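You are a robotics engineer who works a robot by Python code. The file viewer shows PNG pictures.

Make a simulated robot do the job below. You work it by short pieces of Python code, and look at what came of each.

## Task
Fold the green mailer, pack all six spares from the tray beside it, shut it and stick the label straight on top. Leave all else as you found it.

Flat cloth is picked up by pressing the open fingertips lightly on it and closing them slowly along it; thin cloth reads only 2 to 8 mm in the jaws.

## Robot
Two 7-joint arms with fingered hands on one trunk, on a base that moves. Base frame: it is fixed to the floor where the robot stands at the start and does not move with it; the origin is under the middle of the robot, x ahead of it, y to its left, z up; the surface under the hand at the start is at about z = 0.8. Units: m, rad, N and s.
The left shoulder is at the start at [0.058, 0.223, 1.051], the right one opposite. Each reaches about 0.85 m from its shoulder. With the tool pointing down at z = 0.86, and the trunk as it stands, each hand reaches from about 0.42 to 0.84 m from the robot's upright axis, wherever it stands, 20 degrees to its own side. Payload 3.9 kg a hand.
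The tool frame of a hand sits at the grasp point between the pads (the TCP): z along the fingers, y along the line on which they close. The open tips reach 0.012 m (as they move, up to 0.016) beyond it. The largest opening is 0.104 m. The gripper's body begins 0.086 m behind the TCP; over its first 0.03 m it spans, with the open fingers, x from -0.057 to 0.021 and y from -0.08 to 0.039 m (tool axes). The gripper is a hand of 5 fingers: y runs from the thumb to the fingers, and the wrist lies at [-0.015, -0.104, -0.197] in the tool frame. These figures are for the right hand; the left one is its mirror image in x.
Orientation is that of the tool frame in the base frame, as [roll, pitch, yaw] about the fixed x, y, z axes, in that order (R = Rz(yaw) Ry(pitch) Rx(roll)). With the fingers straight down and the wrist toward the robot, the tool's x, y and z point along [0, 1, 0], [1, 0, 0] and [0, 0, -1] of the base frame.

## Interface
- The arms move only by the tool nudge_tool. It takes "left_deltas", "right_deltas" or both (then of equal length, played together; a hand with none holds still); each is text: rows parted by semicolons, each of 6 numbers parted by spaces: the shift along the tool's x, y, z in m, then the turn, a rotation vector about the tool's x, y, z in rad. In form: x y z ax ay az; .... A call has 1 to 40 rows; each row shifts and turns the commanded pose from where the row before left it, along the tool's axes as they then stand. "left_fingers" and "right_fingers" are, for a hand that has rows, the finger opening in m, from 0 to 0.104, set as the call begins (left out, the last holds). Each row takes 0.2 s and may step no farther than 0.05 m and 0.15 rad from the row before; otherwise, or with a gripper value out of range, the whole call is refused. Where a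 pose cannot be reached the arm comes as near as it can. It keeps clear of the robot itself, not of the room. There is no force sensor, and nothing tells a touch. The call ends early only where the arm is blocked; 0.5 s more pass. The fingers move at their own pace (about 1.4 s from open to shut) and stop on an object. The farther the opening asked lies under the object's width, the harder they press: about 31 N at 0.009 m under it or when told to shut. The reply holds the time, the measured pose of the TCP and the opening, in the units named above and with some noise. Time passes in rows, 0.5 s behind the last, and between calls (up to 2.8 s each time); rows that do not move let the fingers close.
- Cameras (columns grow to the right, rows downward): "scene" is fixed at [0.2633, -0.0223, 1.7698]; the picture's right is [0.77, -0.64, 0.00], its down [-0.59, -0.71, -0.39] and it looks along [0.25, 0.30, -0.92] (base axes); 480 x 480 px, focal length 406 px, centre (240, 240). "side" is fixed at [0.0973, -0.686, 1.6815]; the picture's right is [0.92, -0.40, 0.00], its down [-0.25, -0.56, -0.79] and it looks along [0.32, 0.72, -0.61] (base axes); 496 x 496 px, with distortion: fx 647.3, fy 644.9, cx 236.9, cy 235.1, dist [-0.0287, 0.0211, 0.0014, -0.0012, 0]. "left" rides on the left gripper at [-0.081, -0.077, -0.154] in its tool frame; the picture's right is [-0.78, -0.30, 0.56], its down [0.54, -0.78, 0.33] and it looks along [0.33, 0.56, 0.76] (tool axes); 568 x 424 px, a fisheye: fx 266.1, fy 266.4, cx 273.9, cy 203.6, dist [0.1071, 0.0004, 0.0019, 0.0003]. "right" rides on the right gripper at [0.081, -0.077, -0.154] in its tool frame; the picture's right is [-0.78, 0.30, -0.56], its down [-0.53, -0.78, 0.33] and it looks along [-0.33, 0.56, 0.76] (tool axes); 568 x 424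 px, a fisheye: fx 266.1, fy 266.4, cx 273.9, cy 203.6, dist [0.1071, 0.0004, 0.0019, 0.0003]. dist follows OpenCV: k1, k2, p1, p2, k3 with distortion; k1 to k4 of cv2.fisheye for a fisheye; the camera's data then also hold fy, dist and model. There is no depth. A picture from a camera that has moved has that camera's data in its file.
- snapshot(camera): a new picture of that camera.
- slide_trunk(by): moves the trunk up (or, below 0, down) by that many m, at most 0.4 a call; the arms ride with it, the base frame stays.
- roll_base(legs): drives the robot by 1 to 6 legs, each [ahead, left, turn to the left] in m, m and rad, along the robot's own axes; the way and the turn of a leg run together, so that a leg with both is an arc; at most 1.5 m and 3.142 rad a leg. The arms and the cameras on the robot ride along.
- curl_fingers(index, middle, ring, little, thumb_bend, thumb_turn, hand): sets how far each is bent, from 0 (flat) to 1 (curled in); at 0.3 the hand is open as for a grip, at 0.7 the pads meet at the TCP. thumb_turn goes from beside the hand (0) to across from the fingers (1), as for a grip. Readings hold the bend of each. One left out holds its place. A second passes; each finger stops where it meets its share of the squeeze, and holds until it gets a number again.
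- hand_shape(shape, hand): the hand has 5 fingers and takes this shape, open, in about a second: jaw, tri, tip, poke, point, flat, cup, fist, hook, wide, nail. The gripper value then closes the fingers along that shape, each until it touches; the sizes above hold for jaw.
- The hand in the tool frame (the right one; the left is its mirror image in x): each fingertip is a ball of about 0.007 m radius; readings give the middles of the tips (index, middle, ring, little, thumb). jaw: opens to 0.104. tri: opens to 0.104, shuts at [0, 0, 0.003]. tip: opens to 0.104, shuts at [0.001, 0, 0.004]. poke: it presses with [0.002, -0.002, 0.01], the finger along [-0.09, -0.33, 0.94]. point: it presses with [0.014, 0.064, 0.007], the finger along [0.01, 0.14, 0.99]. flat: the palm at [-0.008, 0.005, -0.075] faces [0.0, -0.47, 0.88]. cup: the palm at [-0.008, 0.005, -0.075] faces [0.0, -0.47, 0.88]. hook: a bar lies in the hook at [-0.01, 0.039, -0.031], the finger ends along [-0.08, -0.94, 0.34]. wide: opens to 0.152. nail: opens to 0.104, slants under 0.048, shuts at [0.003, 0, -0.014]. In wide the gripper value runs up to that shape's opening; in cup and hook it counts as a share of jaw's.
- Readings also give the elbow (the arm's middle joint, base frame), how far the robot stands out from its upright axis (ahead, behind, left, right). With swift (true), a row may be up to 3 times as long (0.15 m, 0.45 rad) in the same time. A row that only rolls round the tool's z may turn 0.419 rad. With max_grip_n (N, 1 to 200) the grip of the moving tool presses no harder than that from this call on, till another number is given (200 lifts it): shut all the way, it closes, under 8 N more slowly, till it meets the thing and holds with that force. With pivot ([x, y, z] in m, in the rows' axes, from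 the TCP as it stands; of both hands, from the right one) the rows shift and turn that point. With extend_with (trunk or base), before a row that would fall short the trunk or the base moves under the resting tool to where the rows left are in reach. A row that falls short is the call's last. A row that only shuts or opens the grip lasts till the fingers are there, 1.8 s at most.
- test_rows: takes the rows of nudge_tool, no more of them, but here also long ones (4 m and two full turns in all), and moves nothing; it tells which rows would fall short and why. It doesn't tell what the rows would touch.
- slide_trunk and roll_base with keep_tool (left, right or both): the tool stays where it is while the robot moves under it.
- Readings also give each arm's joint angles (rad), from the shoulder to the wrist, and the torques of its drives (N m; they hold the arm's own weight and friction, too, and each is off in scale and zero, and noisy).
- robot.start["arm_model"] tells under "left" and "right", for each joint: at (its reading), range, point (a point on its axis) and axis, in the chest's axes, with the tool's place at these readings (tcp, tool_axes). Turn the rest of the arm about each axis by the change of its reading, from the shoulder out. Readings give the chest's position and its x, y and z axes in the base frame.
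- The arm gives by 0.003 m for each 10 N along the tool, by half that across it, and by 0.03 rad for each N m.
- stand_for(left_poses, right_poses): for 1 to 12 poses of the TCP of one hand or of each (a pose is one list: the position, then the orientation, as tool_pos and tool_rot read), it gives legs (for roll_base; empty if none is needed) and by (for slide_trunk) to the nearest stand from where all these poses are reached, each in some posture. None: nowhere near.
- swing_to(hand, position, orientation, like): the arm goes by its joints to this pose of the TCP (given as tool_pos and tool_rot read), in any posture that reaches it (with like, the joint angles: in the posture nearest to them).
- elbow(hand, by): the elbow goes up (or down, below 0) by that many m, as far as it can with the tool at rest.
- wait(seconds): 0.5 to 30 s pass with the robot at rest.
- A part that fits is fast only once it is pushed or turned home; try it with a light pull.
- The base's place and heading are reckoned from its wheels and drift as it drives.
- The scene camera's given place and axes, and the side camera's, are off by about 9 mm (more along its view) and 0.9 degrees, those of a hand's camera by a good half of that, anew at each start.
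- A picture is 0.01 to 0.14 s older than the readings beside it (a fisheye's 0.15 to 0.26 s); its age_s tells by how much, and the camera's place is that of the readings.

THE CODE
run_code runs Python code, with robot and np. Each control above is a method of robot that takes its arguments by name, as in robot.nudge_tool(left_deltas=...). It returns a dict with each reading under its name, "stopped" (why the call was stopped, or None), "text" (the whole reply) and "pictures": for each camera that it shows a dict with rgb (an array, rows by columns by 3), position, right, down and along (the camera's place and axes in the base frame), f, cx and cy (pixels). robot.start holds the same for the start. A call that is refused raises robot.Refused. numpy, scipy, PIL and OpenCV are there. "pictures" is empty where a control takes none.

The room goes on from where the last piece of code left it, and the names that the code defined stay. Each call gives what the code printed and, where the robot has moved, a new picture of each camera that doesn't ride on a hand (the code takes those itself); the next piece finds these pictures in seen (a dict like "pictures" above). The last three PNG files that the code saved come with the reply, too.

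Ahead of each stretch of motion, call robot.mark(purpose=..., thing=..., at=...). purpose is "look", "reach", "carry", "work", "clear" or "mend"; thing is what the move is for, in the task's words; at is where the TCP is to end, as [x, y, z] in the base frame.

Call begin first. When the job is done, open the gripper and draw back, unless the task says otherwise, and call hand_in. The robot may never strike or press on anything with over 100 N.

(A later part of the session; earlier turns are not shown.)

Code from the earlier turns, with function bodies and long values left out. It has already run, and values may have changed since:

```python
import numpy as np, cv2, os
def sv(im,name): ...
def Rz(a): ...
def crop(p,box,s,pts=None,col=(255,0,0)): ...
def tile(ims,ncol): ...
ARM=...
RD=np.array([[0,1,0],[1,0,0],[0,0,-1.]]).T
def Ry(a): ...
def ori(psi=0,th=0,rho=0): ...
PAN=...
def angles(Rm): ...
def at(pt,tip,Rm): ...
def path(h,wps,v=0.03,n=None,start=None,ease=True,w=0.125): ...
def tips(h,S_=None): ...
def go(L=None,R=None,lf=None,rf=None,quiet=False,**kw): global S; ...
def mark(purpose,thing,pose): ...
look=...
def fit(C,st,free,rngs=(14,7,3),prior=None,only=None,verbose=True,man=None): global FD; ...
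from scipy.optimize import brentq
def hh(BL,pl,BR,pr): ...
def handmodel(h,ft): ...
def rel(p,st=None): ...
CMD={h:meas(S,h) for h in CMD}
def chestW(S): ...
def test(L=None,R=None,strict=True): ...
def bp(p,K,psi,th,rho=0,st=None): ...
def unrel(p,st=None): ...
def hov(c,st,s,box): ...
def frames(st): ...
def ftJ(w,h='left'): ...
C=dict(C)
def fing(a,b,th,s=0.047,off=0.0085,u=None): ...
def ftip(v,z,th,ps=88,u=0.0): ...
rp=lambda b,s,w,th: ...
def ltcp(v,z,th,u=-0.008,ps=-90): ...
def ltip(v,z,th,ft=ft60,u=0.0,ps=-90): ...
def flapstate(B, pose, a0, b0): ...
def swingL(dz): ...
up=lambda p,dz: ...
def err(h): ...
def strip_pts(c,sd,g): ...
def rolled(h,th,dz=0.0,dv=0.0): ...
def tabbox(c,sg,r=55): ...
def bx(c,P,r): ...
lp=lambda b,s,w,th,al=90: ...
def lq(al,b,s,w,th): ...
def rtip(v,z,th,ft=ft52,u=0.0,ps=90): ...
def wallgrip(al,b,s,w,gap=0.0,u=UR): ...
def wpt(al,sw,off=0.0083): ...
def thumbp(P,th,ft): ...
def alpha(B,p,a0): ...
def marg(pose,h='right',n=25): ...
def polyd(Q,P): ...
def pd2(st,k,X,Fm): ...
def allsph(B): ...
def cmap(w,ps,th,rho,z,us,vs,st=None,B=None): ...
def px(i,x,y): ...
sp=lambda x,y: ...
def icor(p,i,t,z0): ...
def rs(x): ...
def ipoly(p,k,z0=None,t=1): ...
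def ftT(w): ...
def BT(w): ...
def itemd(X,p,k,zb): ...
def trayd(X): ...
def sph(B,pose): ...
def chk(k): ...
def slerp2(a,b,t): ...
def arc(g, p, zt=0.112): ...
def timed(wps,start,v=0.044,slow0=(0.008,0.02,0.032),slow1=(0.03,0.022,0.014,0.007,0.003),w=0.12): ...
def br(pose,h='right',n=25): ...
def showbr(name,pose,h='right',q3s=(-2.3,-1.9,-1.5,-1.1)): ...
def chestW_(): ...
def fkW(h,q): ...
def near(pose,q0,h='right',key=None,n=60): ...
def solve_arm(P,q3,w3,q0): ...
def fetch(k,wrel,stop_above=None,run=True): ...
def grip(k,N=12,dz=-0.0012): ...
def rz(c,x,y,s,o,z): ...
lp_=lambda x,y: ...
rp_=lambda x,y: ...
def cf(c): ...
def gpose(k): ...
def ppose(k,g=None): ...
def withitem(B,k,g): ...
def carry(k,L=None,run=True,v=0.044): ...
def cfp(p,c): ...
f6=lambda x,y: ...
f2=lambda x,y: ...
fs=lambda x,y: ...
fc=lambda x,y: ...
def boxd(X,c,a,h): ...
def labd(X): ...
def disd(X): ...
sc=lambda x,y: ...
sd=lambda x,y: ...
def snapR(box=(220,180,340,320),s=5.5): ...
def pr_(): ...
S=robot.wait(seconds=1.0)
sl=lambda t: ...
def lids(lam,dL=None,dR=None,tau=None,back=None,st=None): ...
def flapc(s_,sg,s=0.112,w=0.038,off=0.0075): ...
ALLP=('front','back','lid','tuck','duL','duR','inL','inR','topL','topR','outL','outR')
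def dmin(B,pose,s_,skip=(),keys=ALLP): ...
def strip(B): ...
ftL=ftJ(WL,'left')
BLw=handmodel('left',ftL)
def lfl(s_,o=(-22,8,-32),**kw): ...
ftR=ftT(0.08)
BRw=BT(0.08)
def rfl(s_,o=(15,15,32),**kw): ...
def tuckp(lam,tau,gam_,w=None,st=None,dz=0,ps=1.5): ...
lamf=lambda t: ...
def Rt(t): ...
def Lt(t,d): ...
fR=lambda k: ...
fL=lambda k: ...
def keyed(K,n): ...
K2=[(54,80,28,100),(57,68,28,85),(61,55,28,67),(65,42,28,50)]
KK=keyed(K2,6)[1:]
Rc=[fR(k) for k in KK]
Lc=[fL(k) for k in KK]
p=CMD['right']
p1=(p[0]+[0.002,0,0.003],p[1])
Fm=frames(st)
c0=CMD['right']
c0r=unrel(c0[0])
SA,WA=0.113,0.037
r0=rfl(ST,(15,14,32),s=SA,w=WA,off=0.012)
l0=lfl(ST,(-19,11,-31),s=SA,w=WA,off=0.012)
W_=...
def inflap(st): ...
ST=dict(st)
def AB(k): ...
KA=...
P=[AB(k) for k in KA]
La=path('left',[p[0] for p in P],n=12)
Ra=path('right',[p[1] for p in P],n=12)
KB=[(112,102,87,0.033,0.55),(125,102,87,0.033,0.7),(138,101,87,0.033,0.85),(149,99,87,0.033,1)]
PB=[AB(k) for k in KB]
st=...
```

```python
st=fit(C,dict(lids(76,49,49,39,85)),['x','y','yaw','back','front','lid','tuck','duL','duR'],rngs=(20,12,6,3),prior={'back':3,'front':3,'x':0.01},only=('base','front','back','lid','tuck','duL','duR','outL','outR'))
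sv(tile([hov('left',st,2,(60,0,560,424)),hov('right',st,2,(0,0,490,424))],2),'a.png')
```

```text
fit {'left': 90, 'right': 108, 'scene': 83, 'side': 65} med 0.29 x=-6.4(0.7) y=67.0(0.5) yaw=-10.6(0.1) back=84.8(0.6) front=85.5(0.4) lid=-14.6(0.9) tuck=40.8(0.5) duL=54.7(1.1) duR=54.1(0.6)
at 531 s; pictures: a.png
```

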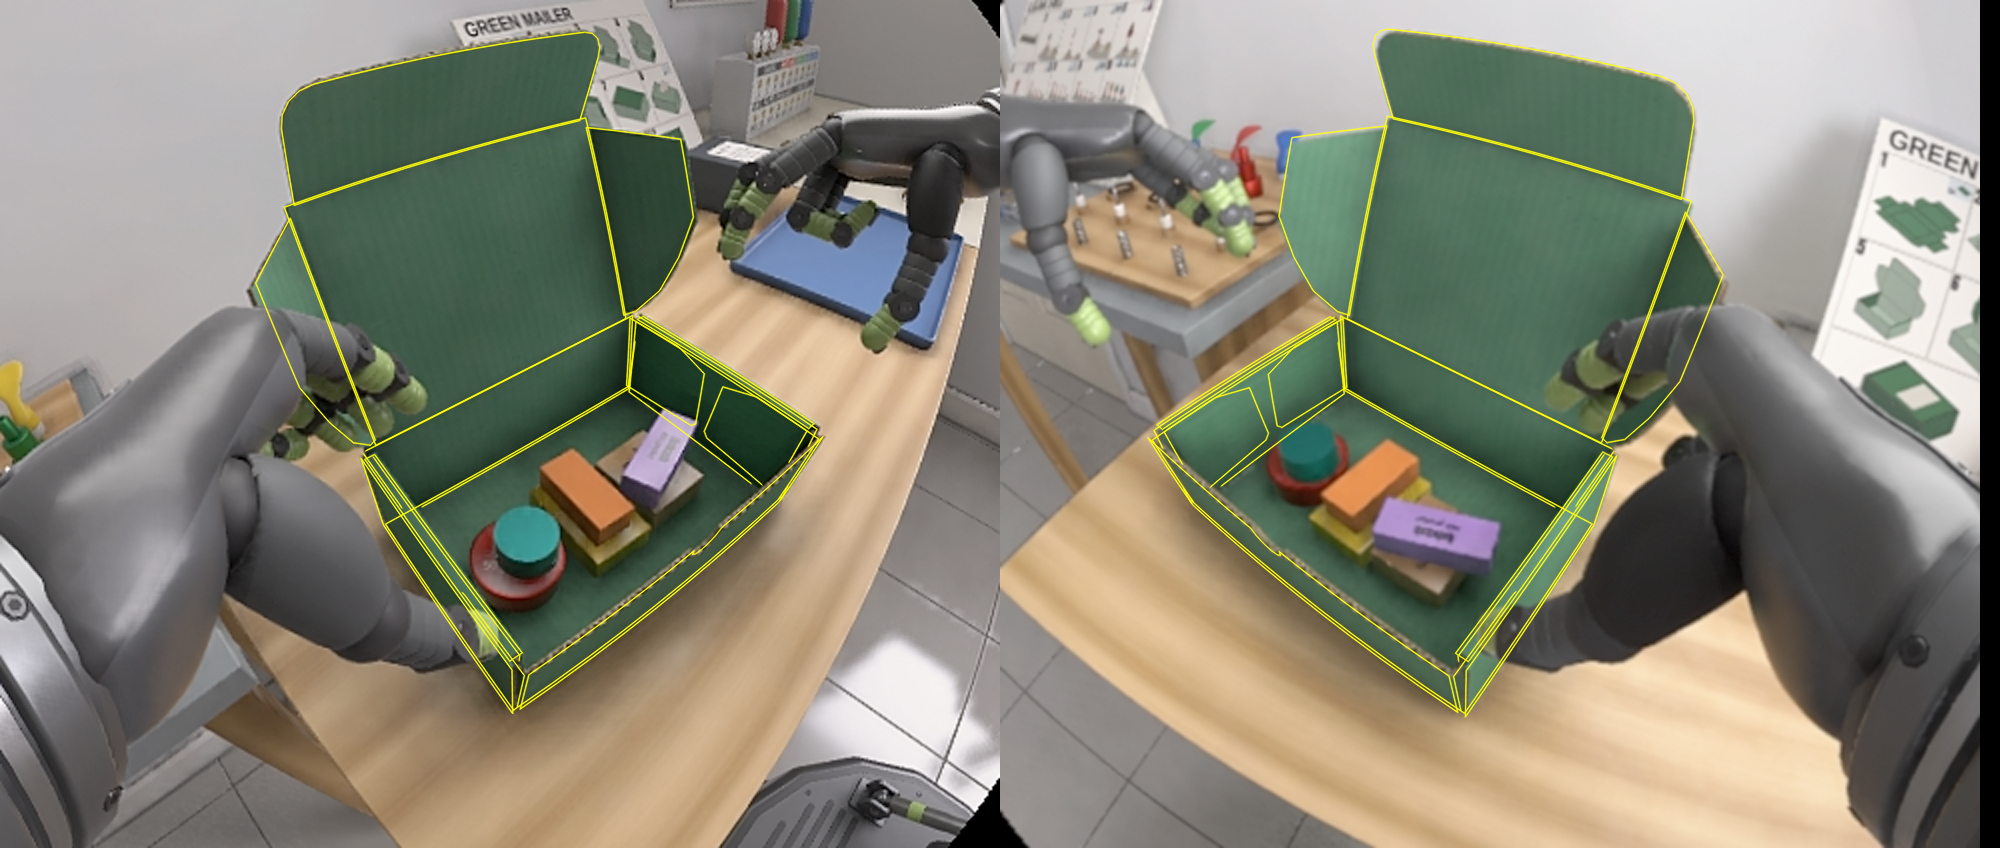

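```python
ST=dict(st)
def lidR(lam): return Ry(np.radians(180-lam))
def wedge(h,lam,d,dps,rho,ft,back=86,s_t=0.108,w_t=0.036,gap=0.0,st=None,th=None):
    sg=1 if h=='left' else -1; s_=lids(lam,d,d,40,back,st=st); Fm=frames(s_); T=rel(flapc(s_,sg,s=s_t,w=w_t,off=0.0068),s_); nf=4 if h=='left' else 2
    def pose(th): return at(T,ft[4],Rz(np.radians(s_['yaw']))@lidR(lam)@ori(-sg*(90-dps),th,-sg*rho*-1))
    def f(th): p=pose(th); return (-((ft[:nf]@p[1].T+p[0]-Fm['lid'][1])@Fm['lid'][0])[:,2]).min()-0.0068-gap
    if th is None: th=brentq(f,0,85)
    p=pose(th); I=(ft[0]@p[1].T+p[0]-Fm['lid'][1])@Fm['lid'][0]-[0.1478,0,0]
    return p,s_,th,I
print(lidR(90)@[-1,0,0])
WW=0.05; ftW={'left':ftJ(WW,'left'),'right':ftT(WW)}; BW={h:handmodel(h,ftW[h]) for h in ftW}
def strip2(B):
    B=dict(B); B['index']=B['index'][:-1]; B['middle']=B['middle'][:-1]; B['thumb']=B['thumb'][:-1]; return B
def skipW(h): du='duL' if h=='left' else 'duR'; return [('thumb_tip',du)]+[(n+'_tip','lid') for n in('index','middle','ring','little')]
for h in('left','right'):
  for dps in(0,20,40):
    for rho in(-30,-15,0,15):
        o=[]
        for lam in(72,110,150):
            p,s_,th,I=wedge(h,lam,96,dps,rho,ftW[h]); d=dmin(strip2(BW[h]),p,s_,skip=skipW(h)); o.append('%.2f %.3f %s/%s'%(marg(p,h,13)[0],d[0],d[1][:8],d[2]))
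        print(h,dps,rho,'th %.0f'%th,I.round(3),' | '.join(o))
```

```text
[-1.11022302e-16  0.00000000e+00  1.00000000e+00]
left 0 -30 th 50 [ 0.114  0.071 -0.015] -9.00 0.012 ring/lid | -9.00 0.012 ring/lid | -9.00 0.012 ring/lid
left 0 -15 th 45 [ 0.114  0.065 -0.01 ] -9.00 0.012 ring/lid | -9.00 0.012 ring/lid | -9.00 0.012 ring/lid
left 0 0 th 43 [ 0.114  0.062 -0.007] -9.00 0.016 ring/lid | -9.00 0.016 ring/lid | -9.00 0.013 thumb_ti/topL
left 0 15 th 44 [ 0.114  0.062 -0.007] -9.00 0.016 thumb/duL | -9.00 0.016 thumb/duL | 0.56 0.013 thumb_ti/topL
left 20 -30 th 50 [ 0.1    0.071 -0.015] -9.00 0.012 ring/lid | -9.00 0.012 ring/lid | -9.00 0.012 ring/lid
left 20 -15 th 45 [ 0.098  0.066 -0.01 ] -9.00 0.012 ring/lid | -9.00 0.012 ring/lid | -9.00 0.012 ring/lid
left 20 0 th 43 [ 0.097  0.063 -0.007] -9.00 0.015 thumb/duL | -9.00 0.015 thumb/duL | 0.74 0.013 thumb_ti/topL
left 20 15 th 44 [ 0.097  0.063 -0.007] -9.00 0.012 thumb/duL | -9.00 0.012 thumb/duL | 1.07 0.012 thumb/duL
left 40 -30 th 50 [ 0.087  0.076 -0.015] -9.00 0.003 little_t/duL | -9.00 0.003 little_t/duL | 0.37 0.003 little_t/duL
left 40 -15 th 45 [ 0.084  0.072 -0.01 ] -9.00 0.007 little_t/duL | -9.00 0.007 little_t/duL | 0.90 0.007 little_t/duL
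left 40 0 th 43 [ 0.082  0.07  -0.007] -9.00 0.010 ring_tip/duL | -9.00 0.010 ring_tip/duL | 0.99 0.010 ring_tip/duL
left 40 15 th 44 [ 0.081  0.07  -0.007] -9.00 0.006 thumb/duL | 0.49 0.006 thumb/duL | 1.00 0.006 thumb/duL
right 0 -30 th 47 [ 0.116 -0.07  -0.012] -9.00 -0.009 ring/lid | -9.00 -0.009 ring/lid | -9.00 -0.009 ring/lid
right 0 -15 th 46 [ 0.117 -0.067 -0.009] -9.00 -0.004 ring/lid | -9.00 -0.004 ring/lid | 0.76 -0.004 ring/lid
right 0 0 th 44 [ 0.117 -0.065 -0.007] -9.00 0.002 ring/lid | 0.61 0.002 ring/lid | 1.03 0.002 ring/lid
right 0 15 th 46 [ 0.116 -0.065 -0.007] -9.00 0.007 ring/lid | 0.77 0.007 ring/lid | 1.03 0.007 ring/lid
right 20 -30 th 47 [ 0.102 -0.07  -0.012] -9.00 -0.007 ring/lid | 0.66 -0.007 ring/lid | 0.95 -0.007 ring/lid
right 20 -15 th 46 [ 0.101 -0.067 -0.009] -9.00 -0.001 ring/lid | 0.70 -0.001 ring/lid | 1.04 -0.001 ring/lid
right 20 0 th 44 [ 0.1   -0.065 -0.007] -9.00 0.004 ring/lid | 0.82 0.004 ring/lid | 0.97 0.004 ring/lid
right 20 15 th 46 [ 0.1   -0.065 -0.007] -9.00 0.009 ring/lid | 0.94 0.009 ring/lid | 0.76 0.009 ring/lid
right 40 -30 th 47 [ 0.088 -0.075 -0.012] -9.00 0.001 ring/duR | 0.84 0.001 ring/duR | 1.02 0.001 ring/duR
right 40 -15 th 46 [ 0.087 -0.072 -0.009] -9.00 0.005 ring/duR | 0.91 0.005 ring/duR | 0.88 0.005 ring/duR
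right 40 0 th 44 [ 0.085 -0.07  -0.007] -9.00 0.008 ring/lid | 0.96 0.008 ring/lid | 0.73 0.008 ring/lid
right 40 15 th 46 [ 0.085 -0.07  -0.007] -9.00 0.007 thumb/duR | 0.97 0.007 thumb/duR | 0.60 0.007 thumb/duR
at 531 s; pictures: none, as the robot has not moved
```

```python
def shoulder_d(h,p):
    cP,cRR=chestW(S); sh=cP+cRR@ARM[h]['pt'][1]; return float(np.linalg.norm(p[0]+p[1]@[0.015 if h=='left' else -0.015,-0.104,-0.197]-sh))
out={}
for h in('left','right'):
  res=[]
  for ww in(0.036,0.044,0.056,0.07):
    ft=ftJ(ww,'left') if h=='left' else ftT(ww); B=strip2(handmodel(h,ft))
    for dps in(0,15,30,45,60):
      for rho in(0,15,30,45,60):
        try: p,s_,th,I=wedge(h,72,96,dps,rho,ft,w_t=0.038)
        except Exception as e: continue
        if abs(I[1])>0.093 or I[0]>0.137: continue
        d=dmin(B,p,s_,skip=skipW(h))
        if d[0]>0.003: res.append((round(shoulder_d(h,p),3),ww,dps,rho,round(th),I.round(3).tolist(),d,[round(shoulder_d(h,wedge(h,l,96,dps,rho,ft,w_t=0.038)[0]),3) for l in(110,150)]))
  for r in sorted(res)[:8]: print(h,r)
```

```text
left (0.67, 0.036, 15, 60, 68, [0.104, 0.086, -0.007], (0.0048, 'thumb', 'duL'), [0.482, 0.423])
left (0.673, 0.036, 0, 60, 68, [0.11, 0.086, -0.007], (0.0062, 'middle_tip', 'duL'), [0.51, 0.466])
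left (0.686, 0.036, 30, 45, 68, [0.099, 0.088, -0.007], (0.004, 'thumb', 'duL'), [0.494, 0.417])
left (0.689, 0.036, 15, 45, 68, [0.105, 0.086, -0.007], (0.0053, 'middle_tip', 'duL'), [0.52, 0.46])
left (0.691, 0.036, 0, 45, 68, [0.112, 0.086, -0.007], (0.0068, 'middle_tip', 'duL'), [0.553, 0.512])
left (0.702, 0.036, 30, 30, 67, [0.1, 0.087, -0.007], (0.0035, 'middle_tip', 'duL'), [0.529, 0.455])
left (0.704, 0.036, 15, 30, 67, [0.106, 0.086, -0.007], (0.0058, 'middle_tip', 'duL'), [0.561, 0.507])
left (0.705, 0.044, 0, 60, 55, [0.11, 0.072, -0.007], (0.0099, 'thumb', 'duL'), [0.539, 0.466])
right (0.561, 0.036, 0, 45, 74, [0.113, -0.09, -0.007], (0.0043, 'middle_tip', 'duR'), [0.422, 0.409])
right (0.562, 0.036, 0, 30, 73, [0.115, -0.091, -0.007], (0.0052, 'middle_tip', 'duR'), [0.453, 0.444])
right (0.564, 0.036, 0, 60, 75, [0.111, -0.09, -0.007], (0.0041, 'middle_tip', 'duR'), [0.403, 0.389])
right (0.569, 0.036, 0, 15, 71, [0.116, -0.091, -0.007], (0.007, 'middle_tip', 'duR'), [0.493, 0.49])
right (0.573, 0.036, 15, 30, 73, [0.11, -0.09, -0.007], (0.0039, 'middle_tip', 'duR'), [0.429, 0.403])
right (0.574, 0.036, 15, 15, 71, [0.111, -0.09, -0.007], (0.005, 'middle_tip', 'duR'), [0.46, 0.439])
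right (0.577, 0.036, 15, 45, 74, [0.108, -0.09, -0.007], (0.0036, 'middle_tip', 'duR'), [0.411, 0.383])
right (0.579, 0.036, 15, 0, 69, [0.111, -0.09, -0.007], (0.0071, 'middle_tip', 'duR'), [0.497, 0.485])
at 531 s; pictures: none, as the robot has not moved
```

```python
res=[]
for ww in(0.042,0.046,0.05):
    ft=ftT(ww); B=strip2(BT(ww))
    for dps in(0,15,30):
      for rho in(10,20,30,40):
        p,s_,th,I=wedge('right',74,96,dps,rho,ft,w_t=0.038); d=dmin(B,p,s_,skip=skipW('right')); p2,s2,_,_=wedge('right',147,94,dps,rho,ft,w_t=0.038)
        print(ww,dps,rho,round(th),I.round(3),'%.3f'%shoulder_d('right',p),d,[round(float(marg(wedge('right',l,96,dps,rho,ft,w_t=0.038)[0],'right',13)[0]),2) for l in(74,110,147,175)])
```

```text
0.042 0 10 58 [ 0.116 -0.079 -0.007] 0.617 (0.0053, 'ring', 'lid') [0.53, 0.82, 1.1, 1.09]
0.042 0 20 59 [ 0.116 -0.079 -0.007] 0.608 (0.0091, 'ring', 'lid') [0.64, 0.88, 0.93, 1.04]
0.042 0 30 60 [ 0.115 -0.079 -0.007] 0.600 (0.0118, 'ring', 'lid') [0.72, 1.01, 0.78, 0.95]
0.042 0 40 61 [ 0.114 -0.078 -0.007] 0.593 (0.0133, 'ring', 'duR') [0.79, 0.89, 0.67, 0.88]
0.042 15 10 58 [ 0.108 -0.078 -0.007] 0.618 (0.0091, 'ring', 'duR') [0.51, 0.97, 0.85, 0.95]
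0.042 15 20 59 [ 0.107 -0.078 -0.007] 0.613 (0.0118, 'ring', 'duR') [0.58, 1.01, 0.71, 0.86]
0.042 15 30 60 [ 0.107 -0.078 -0.007] 0.609 (0.0132, 'ring', 'duR') [0.63, 0.9, 0.61, 0.8]
0.042 15 40 61 [ 0.106 -0.078 -0.007] 0.605 (0.011, 'thumb', 'duR') [0.67, 0.82, 0.53, 0.78]
0.042 30 10 58 [ 0.1   -0.079 -0.007] 0.625 (0.012, 'middle_tip', 'duR') [0.39, 1.01, 0.66, 0.79]
0.042 30 20 59 [ 0.099 -0.079 -0.007] 0.624 (0.011, 'middle_tip', 'duR') [0.41, 0.93, 0.57, 0.74]
0.042 30 30 60 [ 0.098 -0.079 -0.007] 0.623 (0.0084, 'thumb', 'duR') [0.42, 0.86, 0.51, 0.73]
0.042 30 40 61 [ 0.097 -0.08  -0.007] 0.622 (0.0049, 'thumb', 'duR') [0.44, 0.82, 0.49, 0.75]
0.046 0 10 53 [ 0.116 -0.072 -0.007] 0.638 (0.0044, 'ring', 'lid') [-9.0, 0.77, 1.11, 1.1]
0.046 0 20 54 [ 0.116 -0.072 -0.007] 0.630 (0.0074, 'ring', 'lid') [0.25, 0.87, 0.94, 0.99]
0.046 0 30 55 [ 0.115 -0.072 -0.007] 0.621 (0.0097, 'ring', 'lid') [0.46, 0.96, 0.79, 0.89]
0.046 0 40 56 [ 0.114 -0.072 -0.007] 0.612 (0.011, 'ring', 'lid') [0.59, 0.97, 0.67, 0.83]
0.046 15 10 53 [ 0.106 -0.072 -0.007] 0.639 (0.0066, 'ring', 'lid') [-9.0, 0.92, 0.87, 0.9]
0.046 15 20 54 [ 0.106 -0.072 -0.007] 0.635 (0.0093, 'ring', 'lid') [-9.0, 1.03, 0.73, 0.81]
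0.046 15 30 55 [ 0.105 -0.072 -0.007] 0.629 (0.0109, 'ring', 'lid') [0.26, 0.99, 0.62, 0.75]
0.046 15 40 56 [ 0.104 -0.072 -0.007] 0.624 (0.0101, 'thumb', 'duR') [0.4, 0.9, 0.54, 0.73]
0.046 30 10 53 [ 0.096 -0.073 -0.007] 0.646 (0.0099, 'ring', 'lid') [-9.0, 1.06, 0.68, 0.75]
0.046 30 20 54 [ 0.096 -0.074 -0.007] 0.645 (0.0106, 'thumb', 'duR') [-9.0, 1.02, 0.59, 0.7]
0.046 30 30 55 [ 0.095 -0.074 -0.007] 0.643 (0.0074, 'thumb', 'duR') [-9.0, 0.96, 0.53, 0.68]
0.046 30 40 56 [ 0.094 -0.074 -0.007] 0.641 (0.004, 'thumb', 'duR') [-9.0, 0.91, 0.5, 0.71]
0.05 0 10 48 [ 0.116 -0.066 -0.007] 0.655 (0.0044, 'ring', 'lid') [-9.0, 0.73, 1.09, 1.08]
0.05 0 20 49 [ 0.116 -0.066 -0.007] 0.647 (0.0076, 'ring', 'lid') [-9.0, 0.86, 0.95, 0.95]
0.05 0 30 50 [ 0.115 -0.066 -0.007] 0.637 (0.0094, 'ring', 'lid') [-9.0, 0.93, 0.8, 0.85]
0.05 0 40 51 [ 0.114 -0.066 -0.007] 0.628 (0.0104, 'ring', 'lid') [0.31, 1.03, 0.68, 0.79]
0.05 15 10 48 [ 0.105 -0.066 -0.007] 0.656 (0.0058, 'ring', 'lid') [-9.0, 0.87, 0.89, 0.87]
0.05 15 20 49 [ 0.104 -0.066 -0.007] 0.651 (0.0084, 'ring', 'lid') [-9.0, 0.98, 0.75, 0.78]
0.05 15 30 50 [ 0.103 -0.066 -0.007] 0.646 (0.01, 'ring', 'lid') [-9.0, 1.05, 0.64, 0.72]
0.05 15 40 51 [ 0.102 -0.066 -0.007] 0.639 (0.0091, 'thumb', 'duR') [-9.0, 0.97, 0.56, 0.7]
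0.05 30 10 48 [ 0.093 -0.068 -0.007] 0.663 (0.008, 'ring', 'lid') [-9.0, 1.01, 0.71, 0.72]
0.05 30 20 49 [ 0.093 -0.068 -0.007] 0.661 (0.0094, 'thumb', 'duR') [-9.0, 1.03, 0.62, 0.67]
0.05 30 30 50 [ 0.092 -0.069 -0.007] 0.659 (0.0063, 'thumb', 'duR') [-9.0, 1.01, 0.55, 0.65]
0.05 30 40 51 [ 0.091 -0.069 -0.007] 0.655 (0.0024, 'thumb', 'tuck') [-9.0, 0.97, 0.52, 0.68]
at 531 s; pictures: none, as the robot has not moved
```

```python
import inspect
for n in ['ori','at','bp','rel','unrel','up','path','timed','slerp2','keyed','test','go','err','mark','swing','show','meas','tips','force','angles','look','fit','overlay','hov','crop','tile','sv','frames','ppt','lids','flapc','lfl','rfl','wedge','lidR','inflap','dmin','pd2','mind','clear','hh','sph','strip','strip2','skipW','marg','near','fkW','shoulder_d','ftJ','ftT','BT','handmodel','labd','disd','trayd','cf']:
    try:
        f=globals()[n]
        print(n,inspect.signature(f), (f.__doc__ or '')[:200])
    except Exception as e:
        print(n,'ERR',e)
print(ST)
print(PAN.keys())
```

```text
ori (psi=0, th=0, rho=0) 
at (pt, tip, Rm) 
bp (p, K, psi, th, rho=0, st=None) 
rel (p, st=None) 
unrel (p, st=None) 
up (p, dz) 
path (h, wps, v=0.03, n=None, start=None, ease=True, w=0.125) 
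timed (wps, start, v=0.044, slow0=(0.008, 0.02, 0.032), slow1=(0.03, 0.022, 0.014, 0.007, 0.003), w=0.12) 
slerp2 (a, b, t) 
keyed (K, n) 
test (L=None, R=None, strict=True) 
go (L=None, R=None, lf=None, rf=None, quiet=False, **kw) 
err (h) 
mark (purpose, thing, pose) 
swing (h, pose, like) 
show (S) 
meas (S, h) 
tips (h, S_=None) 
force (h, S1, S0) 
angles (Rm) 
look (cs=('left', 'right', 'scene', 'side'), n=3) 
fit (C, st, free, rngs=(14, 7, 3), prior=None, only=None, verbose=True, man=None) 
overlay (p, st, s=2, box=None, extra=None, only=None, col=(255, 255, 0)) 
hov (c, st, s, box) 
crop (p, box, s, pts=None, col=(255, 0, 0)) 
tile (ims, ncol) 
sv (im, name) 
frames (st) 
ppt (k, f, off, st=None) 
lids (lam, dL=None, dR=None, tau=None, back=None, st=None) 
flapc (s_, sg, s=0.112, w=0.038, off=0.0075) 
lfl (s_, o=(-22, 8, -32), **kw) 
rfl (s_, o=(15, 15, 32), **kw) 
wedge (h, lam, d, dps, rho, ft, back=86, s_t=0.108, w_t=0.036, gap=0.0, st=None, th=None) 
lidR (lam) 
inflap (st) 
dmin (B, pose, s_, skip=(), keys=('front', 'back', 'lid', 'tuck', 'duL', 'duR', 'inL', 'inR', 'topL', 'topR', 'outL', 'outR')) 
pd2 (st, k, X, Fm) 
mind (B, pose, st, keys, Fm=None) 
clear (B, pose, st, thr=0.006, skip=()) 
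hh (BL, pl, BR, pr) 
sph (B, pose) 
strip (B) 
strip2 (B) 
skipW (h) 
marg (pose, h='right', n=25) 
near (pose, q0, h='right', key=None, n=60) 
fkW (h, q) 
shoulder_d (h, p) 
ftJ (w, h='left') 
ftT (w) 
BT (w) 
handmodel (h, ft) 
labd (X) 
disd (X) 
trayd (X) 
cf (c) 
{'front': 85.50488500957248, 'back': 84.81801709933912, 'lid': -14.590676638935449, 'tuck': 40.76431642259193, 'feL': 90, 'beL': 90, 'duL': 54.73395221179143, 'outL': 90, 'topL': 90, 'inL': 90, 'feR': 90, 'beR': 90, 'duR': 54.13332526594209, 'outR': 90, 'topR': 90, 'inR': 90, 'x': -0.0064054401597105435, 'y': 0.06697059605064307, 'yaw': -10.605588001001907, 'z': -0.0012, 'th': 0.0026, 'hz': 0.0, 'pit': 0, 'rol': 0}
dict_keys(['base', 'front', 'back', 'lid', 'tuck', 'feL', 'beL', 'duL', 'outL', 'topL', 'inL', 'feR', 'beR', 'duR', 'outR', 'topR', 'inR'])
at 531 s; pictures: none, as the robot has not moved
```

```python
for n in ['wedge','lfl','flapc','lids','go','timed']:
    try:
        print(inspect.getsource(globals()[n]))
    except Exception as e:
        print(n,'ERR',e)
C=look()
print(C.keys())
from PIL import Image
sv(tile([crop(C['scene'],(0,0,480,480),2),crop(C['side'],(0,0,496,496),2)],2),'a.png')
sv(tile([hov(C['left'],ST,1.6,(0,0,568,424)),hov(C['right'],ST,1.6,(0,0,568,424))],2),'b.png')
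```

```text
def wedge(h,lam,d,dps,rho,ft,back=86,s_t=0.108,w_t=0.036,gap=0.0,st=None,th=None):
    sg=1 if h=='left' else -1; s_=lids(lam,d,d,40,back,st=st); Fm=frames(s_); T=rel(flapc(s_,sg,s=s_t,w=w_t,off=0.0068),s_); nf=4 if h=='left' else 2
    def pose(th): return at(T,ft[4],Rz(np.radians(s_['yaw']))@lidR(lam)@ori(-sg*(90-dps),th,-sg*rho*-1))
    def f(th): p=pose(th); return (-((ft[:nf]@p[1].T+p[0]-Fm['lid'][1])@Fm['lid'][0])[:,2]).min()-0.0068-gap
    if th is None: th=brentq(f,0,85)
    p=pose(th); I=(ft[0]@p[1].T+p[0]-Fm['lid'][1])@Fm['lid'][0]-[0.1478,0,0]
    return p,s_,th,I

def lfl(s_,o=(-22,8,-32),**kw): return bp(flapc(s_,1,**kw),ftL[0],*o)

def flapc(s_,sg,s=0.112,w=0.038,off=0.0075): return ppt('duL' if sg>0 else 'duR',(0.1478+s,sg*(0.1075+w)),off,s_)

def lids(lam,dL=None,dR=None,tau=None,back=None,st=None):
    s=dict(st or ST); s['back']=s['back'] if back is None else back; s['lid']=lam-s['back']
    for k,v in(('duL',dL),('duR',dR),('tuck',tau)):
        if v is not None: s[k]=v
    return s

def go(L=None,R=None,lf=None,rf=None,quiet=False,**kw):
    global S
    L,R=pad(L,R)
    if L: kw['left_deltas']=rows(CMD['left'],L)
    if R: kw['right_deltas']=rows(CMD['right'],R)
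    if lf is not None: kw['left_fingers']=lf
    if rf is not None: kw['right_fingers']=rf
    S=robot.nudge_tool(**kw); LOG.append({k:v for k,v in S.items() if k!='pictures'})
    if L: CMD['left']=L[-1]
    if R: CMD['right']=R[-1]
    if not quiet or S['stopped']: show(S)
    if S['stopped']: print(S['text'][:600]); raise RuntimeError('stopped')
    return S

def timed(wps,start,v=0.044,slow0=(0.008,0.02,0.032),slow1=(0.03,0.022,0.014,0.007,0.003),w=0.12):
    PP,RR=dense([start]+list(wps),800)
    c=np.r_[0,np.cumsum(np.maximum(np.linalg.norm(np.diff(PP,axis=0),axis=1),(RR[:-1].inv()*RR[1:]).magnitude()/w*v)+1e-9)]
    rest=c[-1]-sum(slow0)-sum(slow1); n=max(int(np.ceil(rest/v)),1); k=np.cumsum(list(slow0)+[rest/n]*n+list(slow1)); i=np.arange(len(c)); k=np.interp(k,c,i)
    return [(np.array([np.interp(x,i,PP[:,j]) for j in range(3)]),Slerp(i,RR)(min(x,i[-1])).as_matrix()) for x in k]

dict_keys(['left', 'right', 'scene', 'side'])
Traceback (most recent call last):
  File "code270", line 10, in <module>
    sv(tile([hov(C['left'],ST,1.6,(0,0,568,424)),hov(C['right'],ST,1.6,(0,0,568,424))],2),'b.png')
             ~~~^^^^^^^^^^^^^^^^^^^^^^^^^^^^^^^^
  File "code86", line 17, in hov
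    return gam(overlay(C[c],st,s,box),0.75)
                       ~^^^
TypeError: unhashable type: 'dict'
at 531 s; pictures: a.png
```

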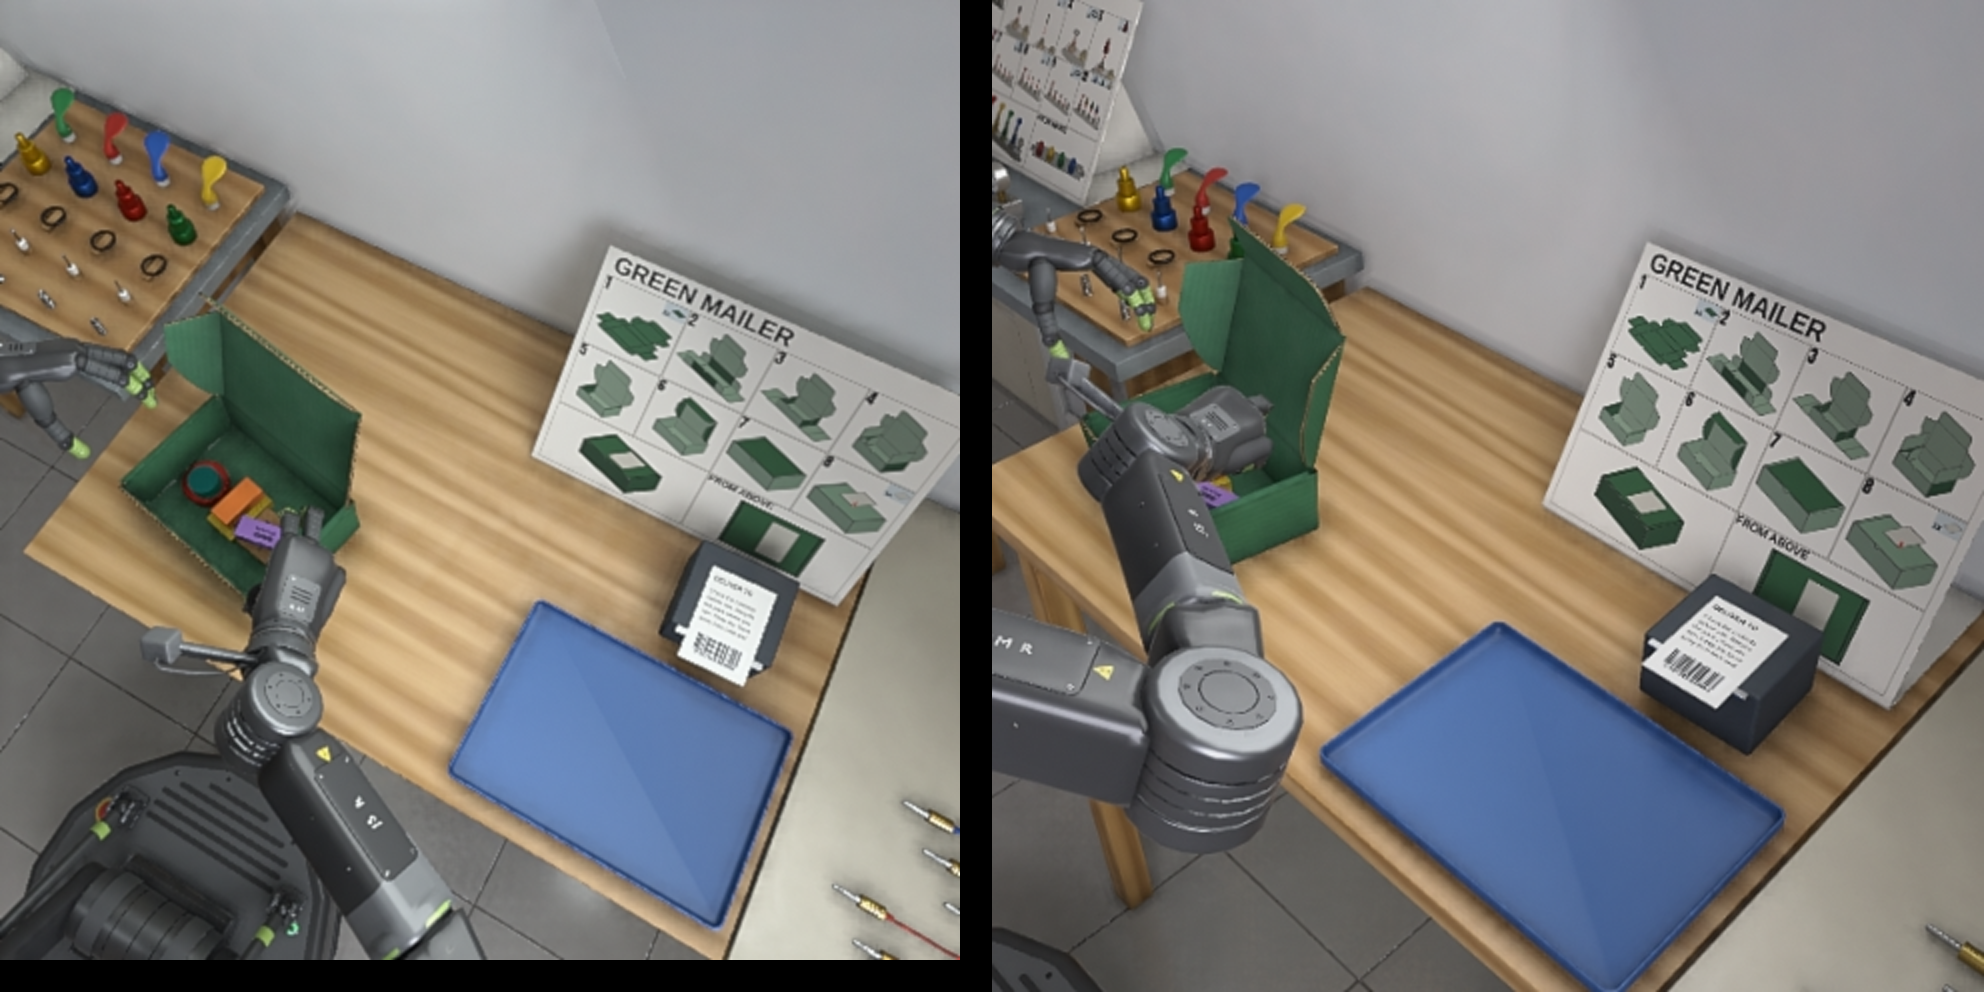

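```python
sv(tile([hov('left',ST,1.6,(0,0,568,424)),hov('right',ST,1.6,(0,0,568,424))],2),'b.png')
for k in ['lid','tuck','duL','duR','front','back','inL','topL']: print(k,PAN[k])
print(np.round(ftL,4)); print(np.round(ftR,4)); print(np.round(ftT(0.042),4))
print(S['text'][:1800])
```

```text
lid ('back', (0.1478, 0), (0, -1, 0), [(0.1478, -0.1075), (0.2975, -0.1075), (0.2975, 0.1075), (0.1478, 0.1075)])
tuck ('lid', (0.2975, 0), (0, -1, 0), [(0.2975, -0.102), (np.float64(0.3445), np.float64(-0.10200000000000001)), (np.float64(0.3513883017825716), np.float64(-0.10062983158520317)), (np.float64(0.35722792206135784), np.float64(-0.09672792206135786)), (np.float64(0.3611298315852031), np.float64(-0.09088830178257162)), (np.float64(0.3625), np.float64(-0.084)), (np.float64(0.3625), np.float64(0.084)), (np.float64(0.3611298315852031), np.float64(0.09088830178257162)), (np.float64(0.35722792206135784), np.float64(0.09672792206135786)), (np.float64(0.3513883017825716), np.float64(0.10062983158520317)), (np.float64(0.3445), np.float64(0.10200000000000001)), (0.2975, 0.102)])
duL ('lid', (0, 0.1075), (1, 0, 0), [(0.151, 0.1075), (0.153, 0.117), (0.167, 0.137), (0.19, 0.154), (0.217, 0.168), (0.27, 0.168), (0.291, 0.1075)])
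duR ('lid', (0, -0.1075), (-1, 0, 0), [(0.151, -0.1075), (0.153, -0.117), (0.167, -0.137), (0.19, -0.154), (0.217, -0.168), (0.27, -0.168), (0.291, -0.1075)])
front ('base', (-0.0765, 0), (0, 1, 0), [(-0.0765, -0.115), (-0.0765, 0.115), (-0.1478, 0.115), (-0.1478, 0.011), (np.float64(-0.14229999999999998), np.float64(0.009526279441628824)), (np.float64(-0.13827372055837117), np.float64(0.005499999999999999)), (np.float64(-0.13679999999999998), np.float64(0.0)), (np.float64(-0.13827372055837117), np.float64(-0.005499999999999999)), (np.float64(-0.14229999999999998), np.float64(-0.009526279441628824)), (-0.1478, -0.011), (-0.1478, -0.115)])
back ('base', (0.0765, 0), (0, -1, 0), [(0.0765, -0.115), (0.1478, -0.115), (0.1478, 0.115), (0.0765, 0.115)])
inL ('topL', (0, 0.1967), (1, 0, 0), [(-0.074, 0.1967), (0.074, 0.1967), (0.0705, 0.266), (-0.0705, 0.266)])
topL ('outL', (0, 0.19), (1, 0, 0), [(-0.074, 0.19), (0.074, 0.19), (0.074, 0.1967), (-0.074, 0.1967)])
[[-0.006   0.047   0.0032]
 [ 0.011   0.047   0.004 ]
 [ 0.0278  0.048   0.    ]
 [ 0.0428  0.0462 -0.0174]
 [-0.     -0.048   0.0022]]
[[ 0.0086  0.0455  0.0035]
 [-0.0084  0.0465  0.004 ]
 [-0.0248 -0.0072 -0.0531]
 [-0.0358 -0.0088 -0.0572]
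 [ 0.     -0.0475  0.0025]]
[[ 0.0086  0.0265  0.0035]
 [-0.0084  0.0275  0.004 ]
 [-0.0248 -0.0072 -0.0531]
 [-0.0358 -0.0088 -0.0572]
 [ 0.     -0.0285  0.0025]]
time: 530.7
left_tool_pos: [0.2118, 0.5537, 0.956]
left_tool_rot: [2.869, 0.538, 1.368]
left_gripper_width: 0.0815
left_shape: jaw
left_bend: [0.39, 0.39, 0.39, 0.4, 0.39, 0.99]
left_fingertips: [[-0.0057, 0.0463, 0.0039], [0.0105, 0.0473, 0.0035], [0.0272, 0.0481, -0.0002], [0.0418, 0.047, -0.014], [0.0001, -0.0477, 0.0031]]
left_joint angles: [1.051, 0.983, -1.117, 1.611, 1.841, -0.661, -0.035]
left_joint torques: [13.21, 4.64, 7.69, 1.85, 0.46, 0.7, -0.07]
left_elbow: [-0.222, 0.716, 1.095]
right_tool_pos: [0.2582, 0.3075, 0.9509]
right_tool_rot: [2.854, -0.535, 2.142]
right_gripper_width: 0.0789
right_shape: tri
right_bend: [0.39, 0.39, 0.95, 0.96, 0.4, 0.99]
right_fingertips: [[0.0087, 0.0465, 0.0034], [-0.0081, 0.0469, 0.0046], [-0.0245, -0.0072, -0.0546], [-0.036, -0.009, -0.0617], [0.0002, -0.048, 0.0033]]
right_joint angles: [1.065, 0.876, -1.309, 2.096, 0.449, -0.815, 1.557]
right_joint torques: [14.31, 2.08, 6.12, 2.23, -0.79, 0.78, -0.01]
right_elbow: [0.1499, -0.1566, 1.0815]
left joints allow a turn about the tool's z of: [1.745, -3.316]
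right joints allow a turn about the tool's z of: [2.094, -5.934]
trunk travel left (down, up): [-0.305, 0.086]
robot x, y, heading: [-0.2201, 0.1894, 0.38]
stands out: [0.611, 0.364, 0.561, 0.532]
chest position: [-0.2372, 0.1841, 1.1904]
chest axes: [[0.9277, 0.3722, -0.0295], [-0.3724, 0.9281, -0.0004], [0.0272, 0.0114, 0.9996]]
at 531 s; pictures: b.png
```

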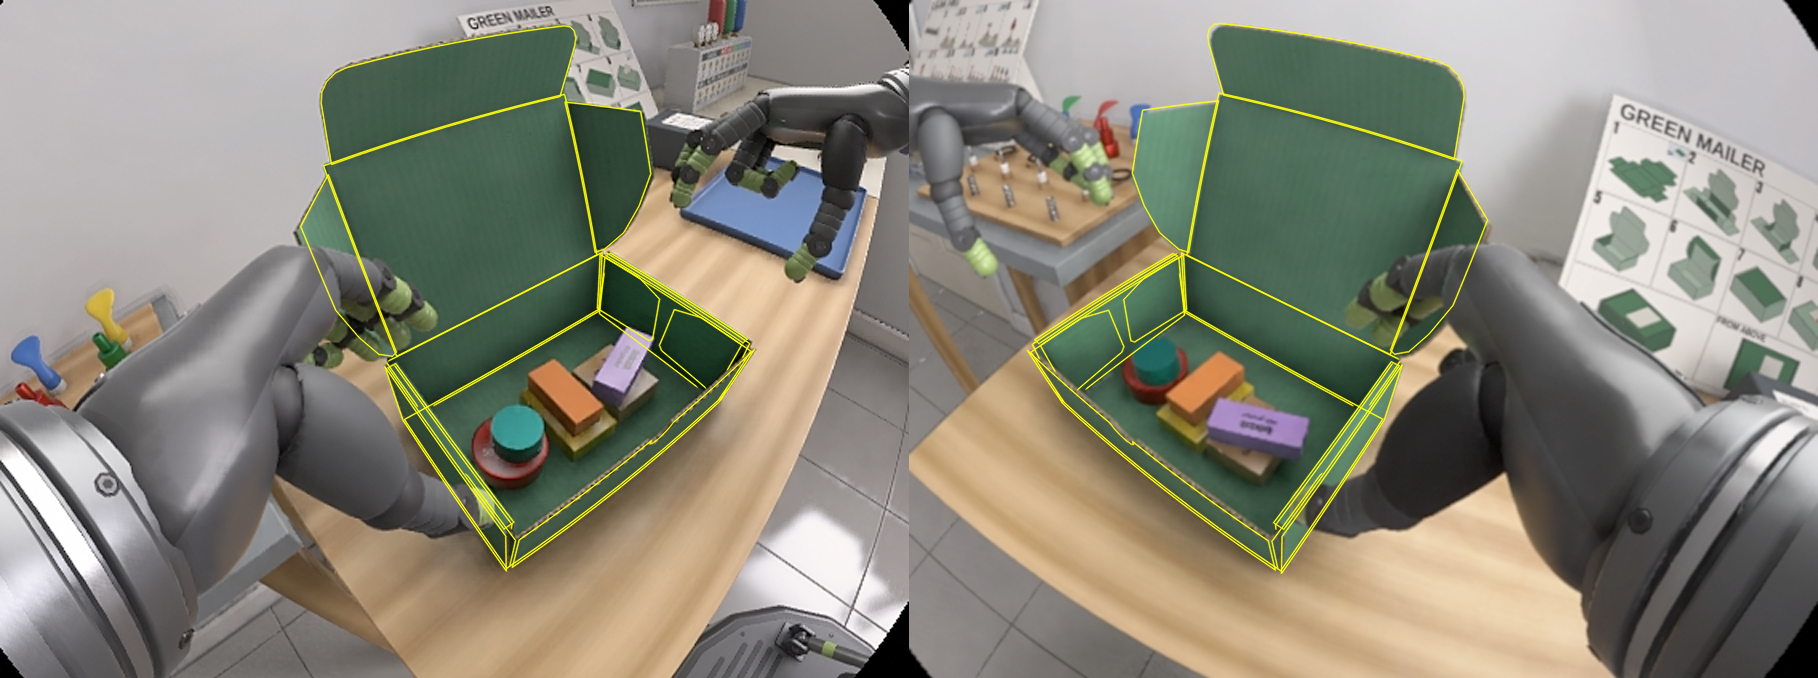

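```python
print(RD, ALLP)
ft=ftT(0.042); B=BT(0.042)
for lam in (70,74,80,90,100,110,120,130,140,150,160):
    p,s_,th,I=wedge('right',lam,95,0,30,ft,back=85.5,w_t=0.038)
    print(lam,p[0].round(3),angles(p[1]),round(th,1),I.round(4),dmin(strip2(B),p,s_,skipW('right')),round(marg(p,'right')[0],2))
```

```text
[[ 0.  1.  0.]
 [ 1.  0.  0.]
 [ 0.  0. -1.]] ('front', 'back', 'lid', 'tuck', 'duL', 'duR', 'inL', 'inR', 'topL', 'topR', 'outL', 'outR')
70 [ 0.081 -0.05   0.178] [ 20.6 -17.3  70.2] 60.4 [ 0.1149 -0.0793 -0.0068] (0.0123, 'ring', 'duR') 0.55
74 [ 0.074 -0.049  0.18 ] [ 20.  -13.9  68.1] 60.4 [ 0.1149 -0.0793 -0.0068] (0.0123, 'ring', 'duR') 0.71
80 [ 0.063 -0.046  0.181] [19.4 -8.7 65. ] 60.4 [ 0.1149 -0.0793 -0.0068] (0.0123, 'ring', 'duR') 0.84
90 [ 0.044 -0.043  0.18 ] [19. -0. 60.] 60.4 [ 0.1149 -0.0793 -0.0068] (0.0123, 'ring', 'duR') 0.93
100 [ 0.025 -0.039  0.177] [19.4  8.7 55. ] 60.4 [ 0.1149 -0.0793 -0.0068] (0.0123, 'ring', 'duR') 1.0
110 [ 0.008 -0.036  0.17 ] [20.6 17.3 49.8] 60.4 [ 0.1149 -0.0793 -0.0068] (0.0123, 'ring', 'duR') 1.01
120 [-0.008 -0.033  0.159] [22.7 25.8 44.1] 60.4 [ 0.1149 -0.0793 -0.0068] (0.0123, 'ring', 'duR') 0.9
130 [-0.022 -0.03   0.147] [26.  34.  37.5] 60.4 [ 0.1149 -0.0793 -0.0068] (0.0123, 'ring', 'duR') 0.83
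140 [-0.034 -0.028  0.132] [30.9 41.7 29.5] 60.4 [ 0.1149 -0.0793 -0.0068] (0.0123, 'ring', 'duR') 0.79
150 [-0.043 -0.027  0.115] [38.1 48.8 19.4] 60.4 [ 0.1149 -0.0793 -0.0068] (0.011, 'thumb_tip', 'topR') 0.79
160 [-0.049 -0.026  0.097] [48.4 54.8  6.4] 60.4 [ 0.1149 -0.0793 -0.0068] (-0.0076, 'thumb_tip', 'inR') 0.83
at 531 s; pictures: none, as the robot has not moved
```

```python
ft42=ftT(0.042); B42=BT(0.042)
lam0=ST['back']+ST['lid']
def shift(p,d,st=None): st=st or ST; return (p[0]+Rz(np.radians(st['yaw']))@np.array(d,float),p[1])
def wr(lam,d,back=85.5,**kw): return wedge('right',lam,d,0,30,ft42,back=back,w_t=kw.pop('w_t',0.038),th=kw.pop('th',60.4),**kw)[0]
print('R now',unrel(CMD['right'][0]).round(3),unrel(tips('right')).round(3))
print('L now',unrel(CMD['left'][0]).round(3),unrel(tips('left')).round(3))
g0=wr(lam0,54,back=ST['back'])
print('g0',unrel(g0[0]).round(3),unrel(ft42@g0[1].T+g0[0]).round(3))
Fm=frames(ST)
for k in('duL','duR','tuck'):
    P=np.array([[*q,0] for q in PAN[k][3]]); print(k,unrel(P@Fm[k][0].T+Fm[k][1]).round(3).tolist())
l0=lfl(ST,(-19,11,-31),s=0.1135,w=0.038,off=0.0062); print('l0',unrel(l0[0]).round(3),unrel(ftL@l0[1].T+l0[0]).round(3))
```

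```text
R now [-0.034 -0.125  0.151] [[ 0.007 -0.106  0.163]
 [ 0.012 -0.119  0.153]
 [-0.038 -0.177  0.181]
 [-0.037 -0.19   0.18 ]
 [-0.08  -0.134  0.136]]
L now [-0.035  0.125  0.153] [[ 0.008  0.108  0.165]
 [ 0.014  0.12   0.158]
 [ 0.02   0.136  0.152]
 [ 0.023  0.155  0.156]
 [-0.079  0.135  0.141]]
g0 [ 0.119 -0.123  0.174] [[ 0.139 -0.104  0.173]
 [ 0.139 -0.11   0.157]
 [ 0.142 -0.177  0.171]
 [ 0.142 -0.186  0.163]
 [ 0.094 -0.135  0.182]]
duL [[0.084, 0.107, 0.074], [0.077, 0.113, 0.079], [0.067, 0.125, 0.097], [0.061, 0.134, 0.124], [0.06, 0.142, 0.153], [0.078, 0.142, 0.203], [0.131, 0.108, 0.206]]
duR [[0.084, -0.108, 0.074], [0.077, -0.113, 0.079], [0.067, -0.125, 0.097], [0.062, -0.135, 0.124], [0.06, -0.143, 0.153], [0.078, -0.143, 0.203], [0.131, -0.108, 0.206]]
tuck [[0.134, -0.102, 0.212], [0.117, -0.102, 0.256], [0.114, -0.101, 0.262], [0.112, -0.097, 0.268], [0.111, -0.091, 0.271], [0.11, -0.084, 0.273], [0.11, 0.084, 0.273], [0.111, 0.091, 0.271], [0.112, 0.097, 0.268], [0.114, 0.101, 0.262], [0.117, 0.102, 0.256], [0.134, 0.102, 0.212]]
l0 [0.054 0.156 0.178] [[0.096 0.135 0.187]
 [0.102 0.147 0.178]
 [0.109 0.162 0.173]
 [0.113 0.184 0.18 ]
 [0.01  0.17  0.167]]
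at 531 s; pictures: none, as the robot has not moved
```

```python
r0=CMD['right']; 
wR=[(rel((0.015,-0.175,0.160)),slerp2(r0[1],g0[1],0.3)),(rel((0.075,-0.178,0.170)),slerp2(r0[1],g0[1],0.75)),shift(g0,(0,-0.04,0)),shift(g0,(0,-0.014,0))]
PR=timed(wR,r0,v=0.03,slow0=(0.008,0.018),slow1=(0.02,0.013,0.007,0.003))
lA=bp((0.035,0.160,0.178),ftL[0],-16,12,-31); lB=lfl(ST,(-19,11,-31),s=0.1135,w=0.042,off=0.030); lC=lfl(ST,(-19,11,-31),s=0.1135,w=0.038,off=0.016)
PL=path('left',[lA,lB,lC],n=len(PR))
print(len(PR))
for a,b in zip(PL,PR): print(unrel(a[0]).round(3),dmin(BLw,a,ST),unrel(b[0]).round(3),dmin(B42,b,ST),dmin(BRw,b,ST)[0])
test(PL,PR,strict=False)
# planned stroke
K=[(lam0,54,85,0.038),(72,70,85,0.038),(74,85,85,0.038),(78,95,85,0.038),(90,96,85.3,0.038),(105,96,85.6,0.037),(120,96,86,0.036),(135,96,86.5,0.035),(146,96,87,0.034)]
def LO(lam): return (np.interp(lam,[74,146],[-19,-10]),np.interp(lam,[74,146],[11,15]),-31)
for lam,d,bk,w in K:
    s_=lids(lam,d,d,41,bk); a=lfl(s_,LO(lam),s=0.1135,w=w,off=0.0062); b=wr(lam,d,bk,w_t=w)
    print(lam,d,dmin(strip(BLw),a,s_,[('index_tip','duL')]),dmin(strip2(B42),b,s_,skipW('right')),hh(BLw,a,B42,b),round(marg(a,'left')[0],2),round(marg(b,'right')[0],2))
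```

```text
13
[-0.034  0.13   0.154] (0.0249, 'ring', 'duL') [-0.029 -0.131  0.152] (0.0352, 'middle', 'duR') 0.0287
[-0.032  0.14   0.156] (0.0262, 'ring', 'duL') [-0.018 -0.145  0.154] (0.026, 'middle', 'duR') 0.0155
[-0.029  0.153  0.16 ] (0.0281, 'middle', 'duL') [-0.    -0.166  0.157] (0.0193, 'middle', 'duR') 0.0105
[-0.024  0.165  0.163] (0.0294, 'middle', 'duL') [ 0.018 -0.176  0.161] (0.0136, 'index', 'duR') 0.005
[-0.015  0.175  0.166] (0.0307, 'middle', 'duL') [ 0.034 -0.179  0.163] (0.0117, 'index', 'duR') 0.007
[-0.003  0.18   0.169] (0.0252, 'index', 'duL') [ 0.049 -0.18   0.166] (0.0121, 'index_tip', 'duR') 0.0152
[0.011 0.182 0.17 ] (0.0172, 'index_tip', 'duL') [ 0.065 -0.179  0.169] (0.0179, 'index_tip', 'duR') 0.0221
[0.024 0.183 0.171] (0.012, 'index_tip', 'duL') [ 0.085 -0.176  0.171] (0.0247, 'index_tip', 'duR') 0.0281
[0.038 0.183 0.172] (0.0134, 'index_tip', 'duL') [ 0.11  -0.168  0.174] (0.03, 'thumb_tip', 'duR') 0.0337
[0.052 0.183 0.173] (0.0194, 'index_tip', 'duL') [ 0.12  -0.16   0.174] (0.028, 'thumb_tip', 'duR') 0.0301
[0.064 0.178 0.174] (0.0215, 'index_tip', 'duL') [ 0.12  -0.147  0.174] (0.0175, 'thumb_tip', 'duR') 0.0174
[0.061 0.168 0.176] (0.0119, 'index_tip', 'duL') [ 0.119 -0.14   0.174] (0.0115, 'thumb_tip', 'duR') 0.0105
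[0.059 0.164 0.176] (0.0072, 'index_tip', 'duL') [ 0.119 -0.137  0.174] (0.0089, 'thumb_tip', 'duR') 0.0075
every row is in reach
70.22734046040367 54 (0.0106, 'index', 'duL') (0.0109, 'index_tip', 'duR') (0.228, 'index_tip', 'index_tip') 0.94 0.4
72 70 (0.0114, 'index', 'duL') (0.0091, 'index_tip', 'duR') (0.211, 'index_tip', 'index_tip') 0.96 0.59
74 85 (0.0109, 'middle_tip', 'duL') (0.0114, 'middle_tip', 'duR') (0.193, 'index_tip', 'index_tip') 0.99 0.7
78 95 (0.0095, 'middle_tip', 'duL') (0.0123, 'ring', 'lid') (0.18, 'index_tip', 'index_tip') 1.01 0.82
90 96 (0.0088, 'index', 'duL') (0.0118, 'ring', 'lid') (0.179, 'index_tip', 'index_tip') 1.08 0.93
105 96 (0.0073, 'index', 'duL') (0.0125, 'ring', 'lid') (0.179, 'index_tip', 'index_tip') 0.96 1.03
120 96 (0.007, 'index', 'duL') (0.0133, 'ring', 'lid') (0.179, 'index_tip', 'index_tip') 0.85 0.91
135 96 (0.0069, 'index', 'duL') (0.014, 'ring', 'lid') (0.179, 'index_tip', 'index_tip') 0.78 0.8
146 96 (0.0068, 'index', 'duL') (0.0148, 'ring', 'lid') (0.179, 'index_tip', 'index_tip') 0.76 0.78
at 531 s; pictures: scene, side
```

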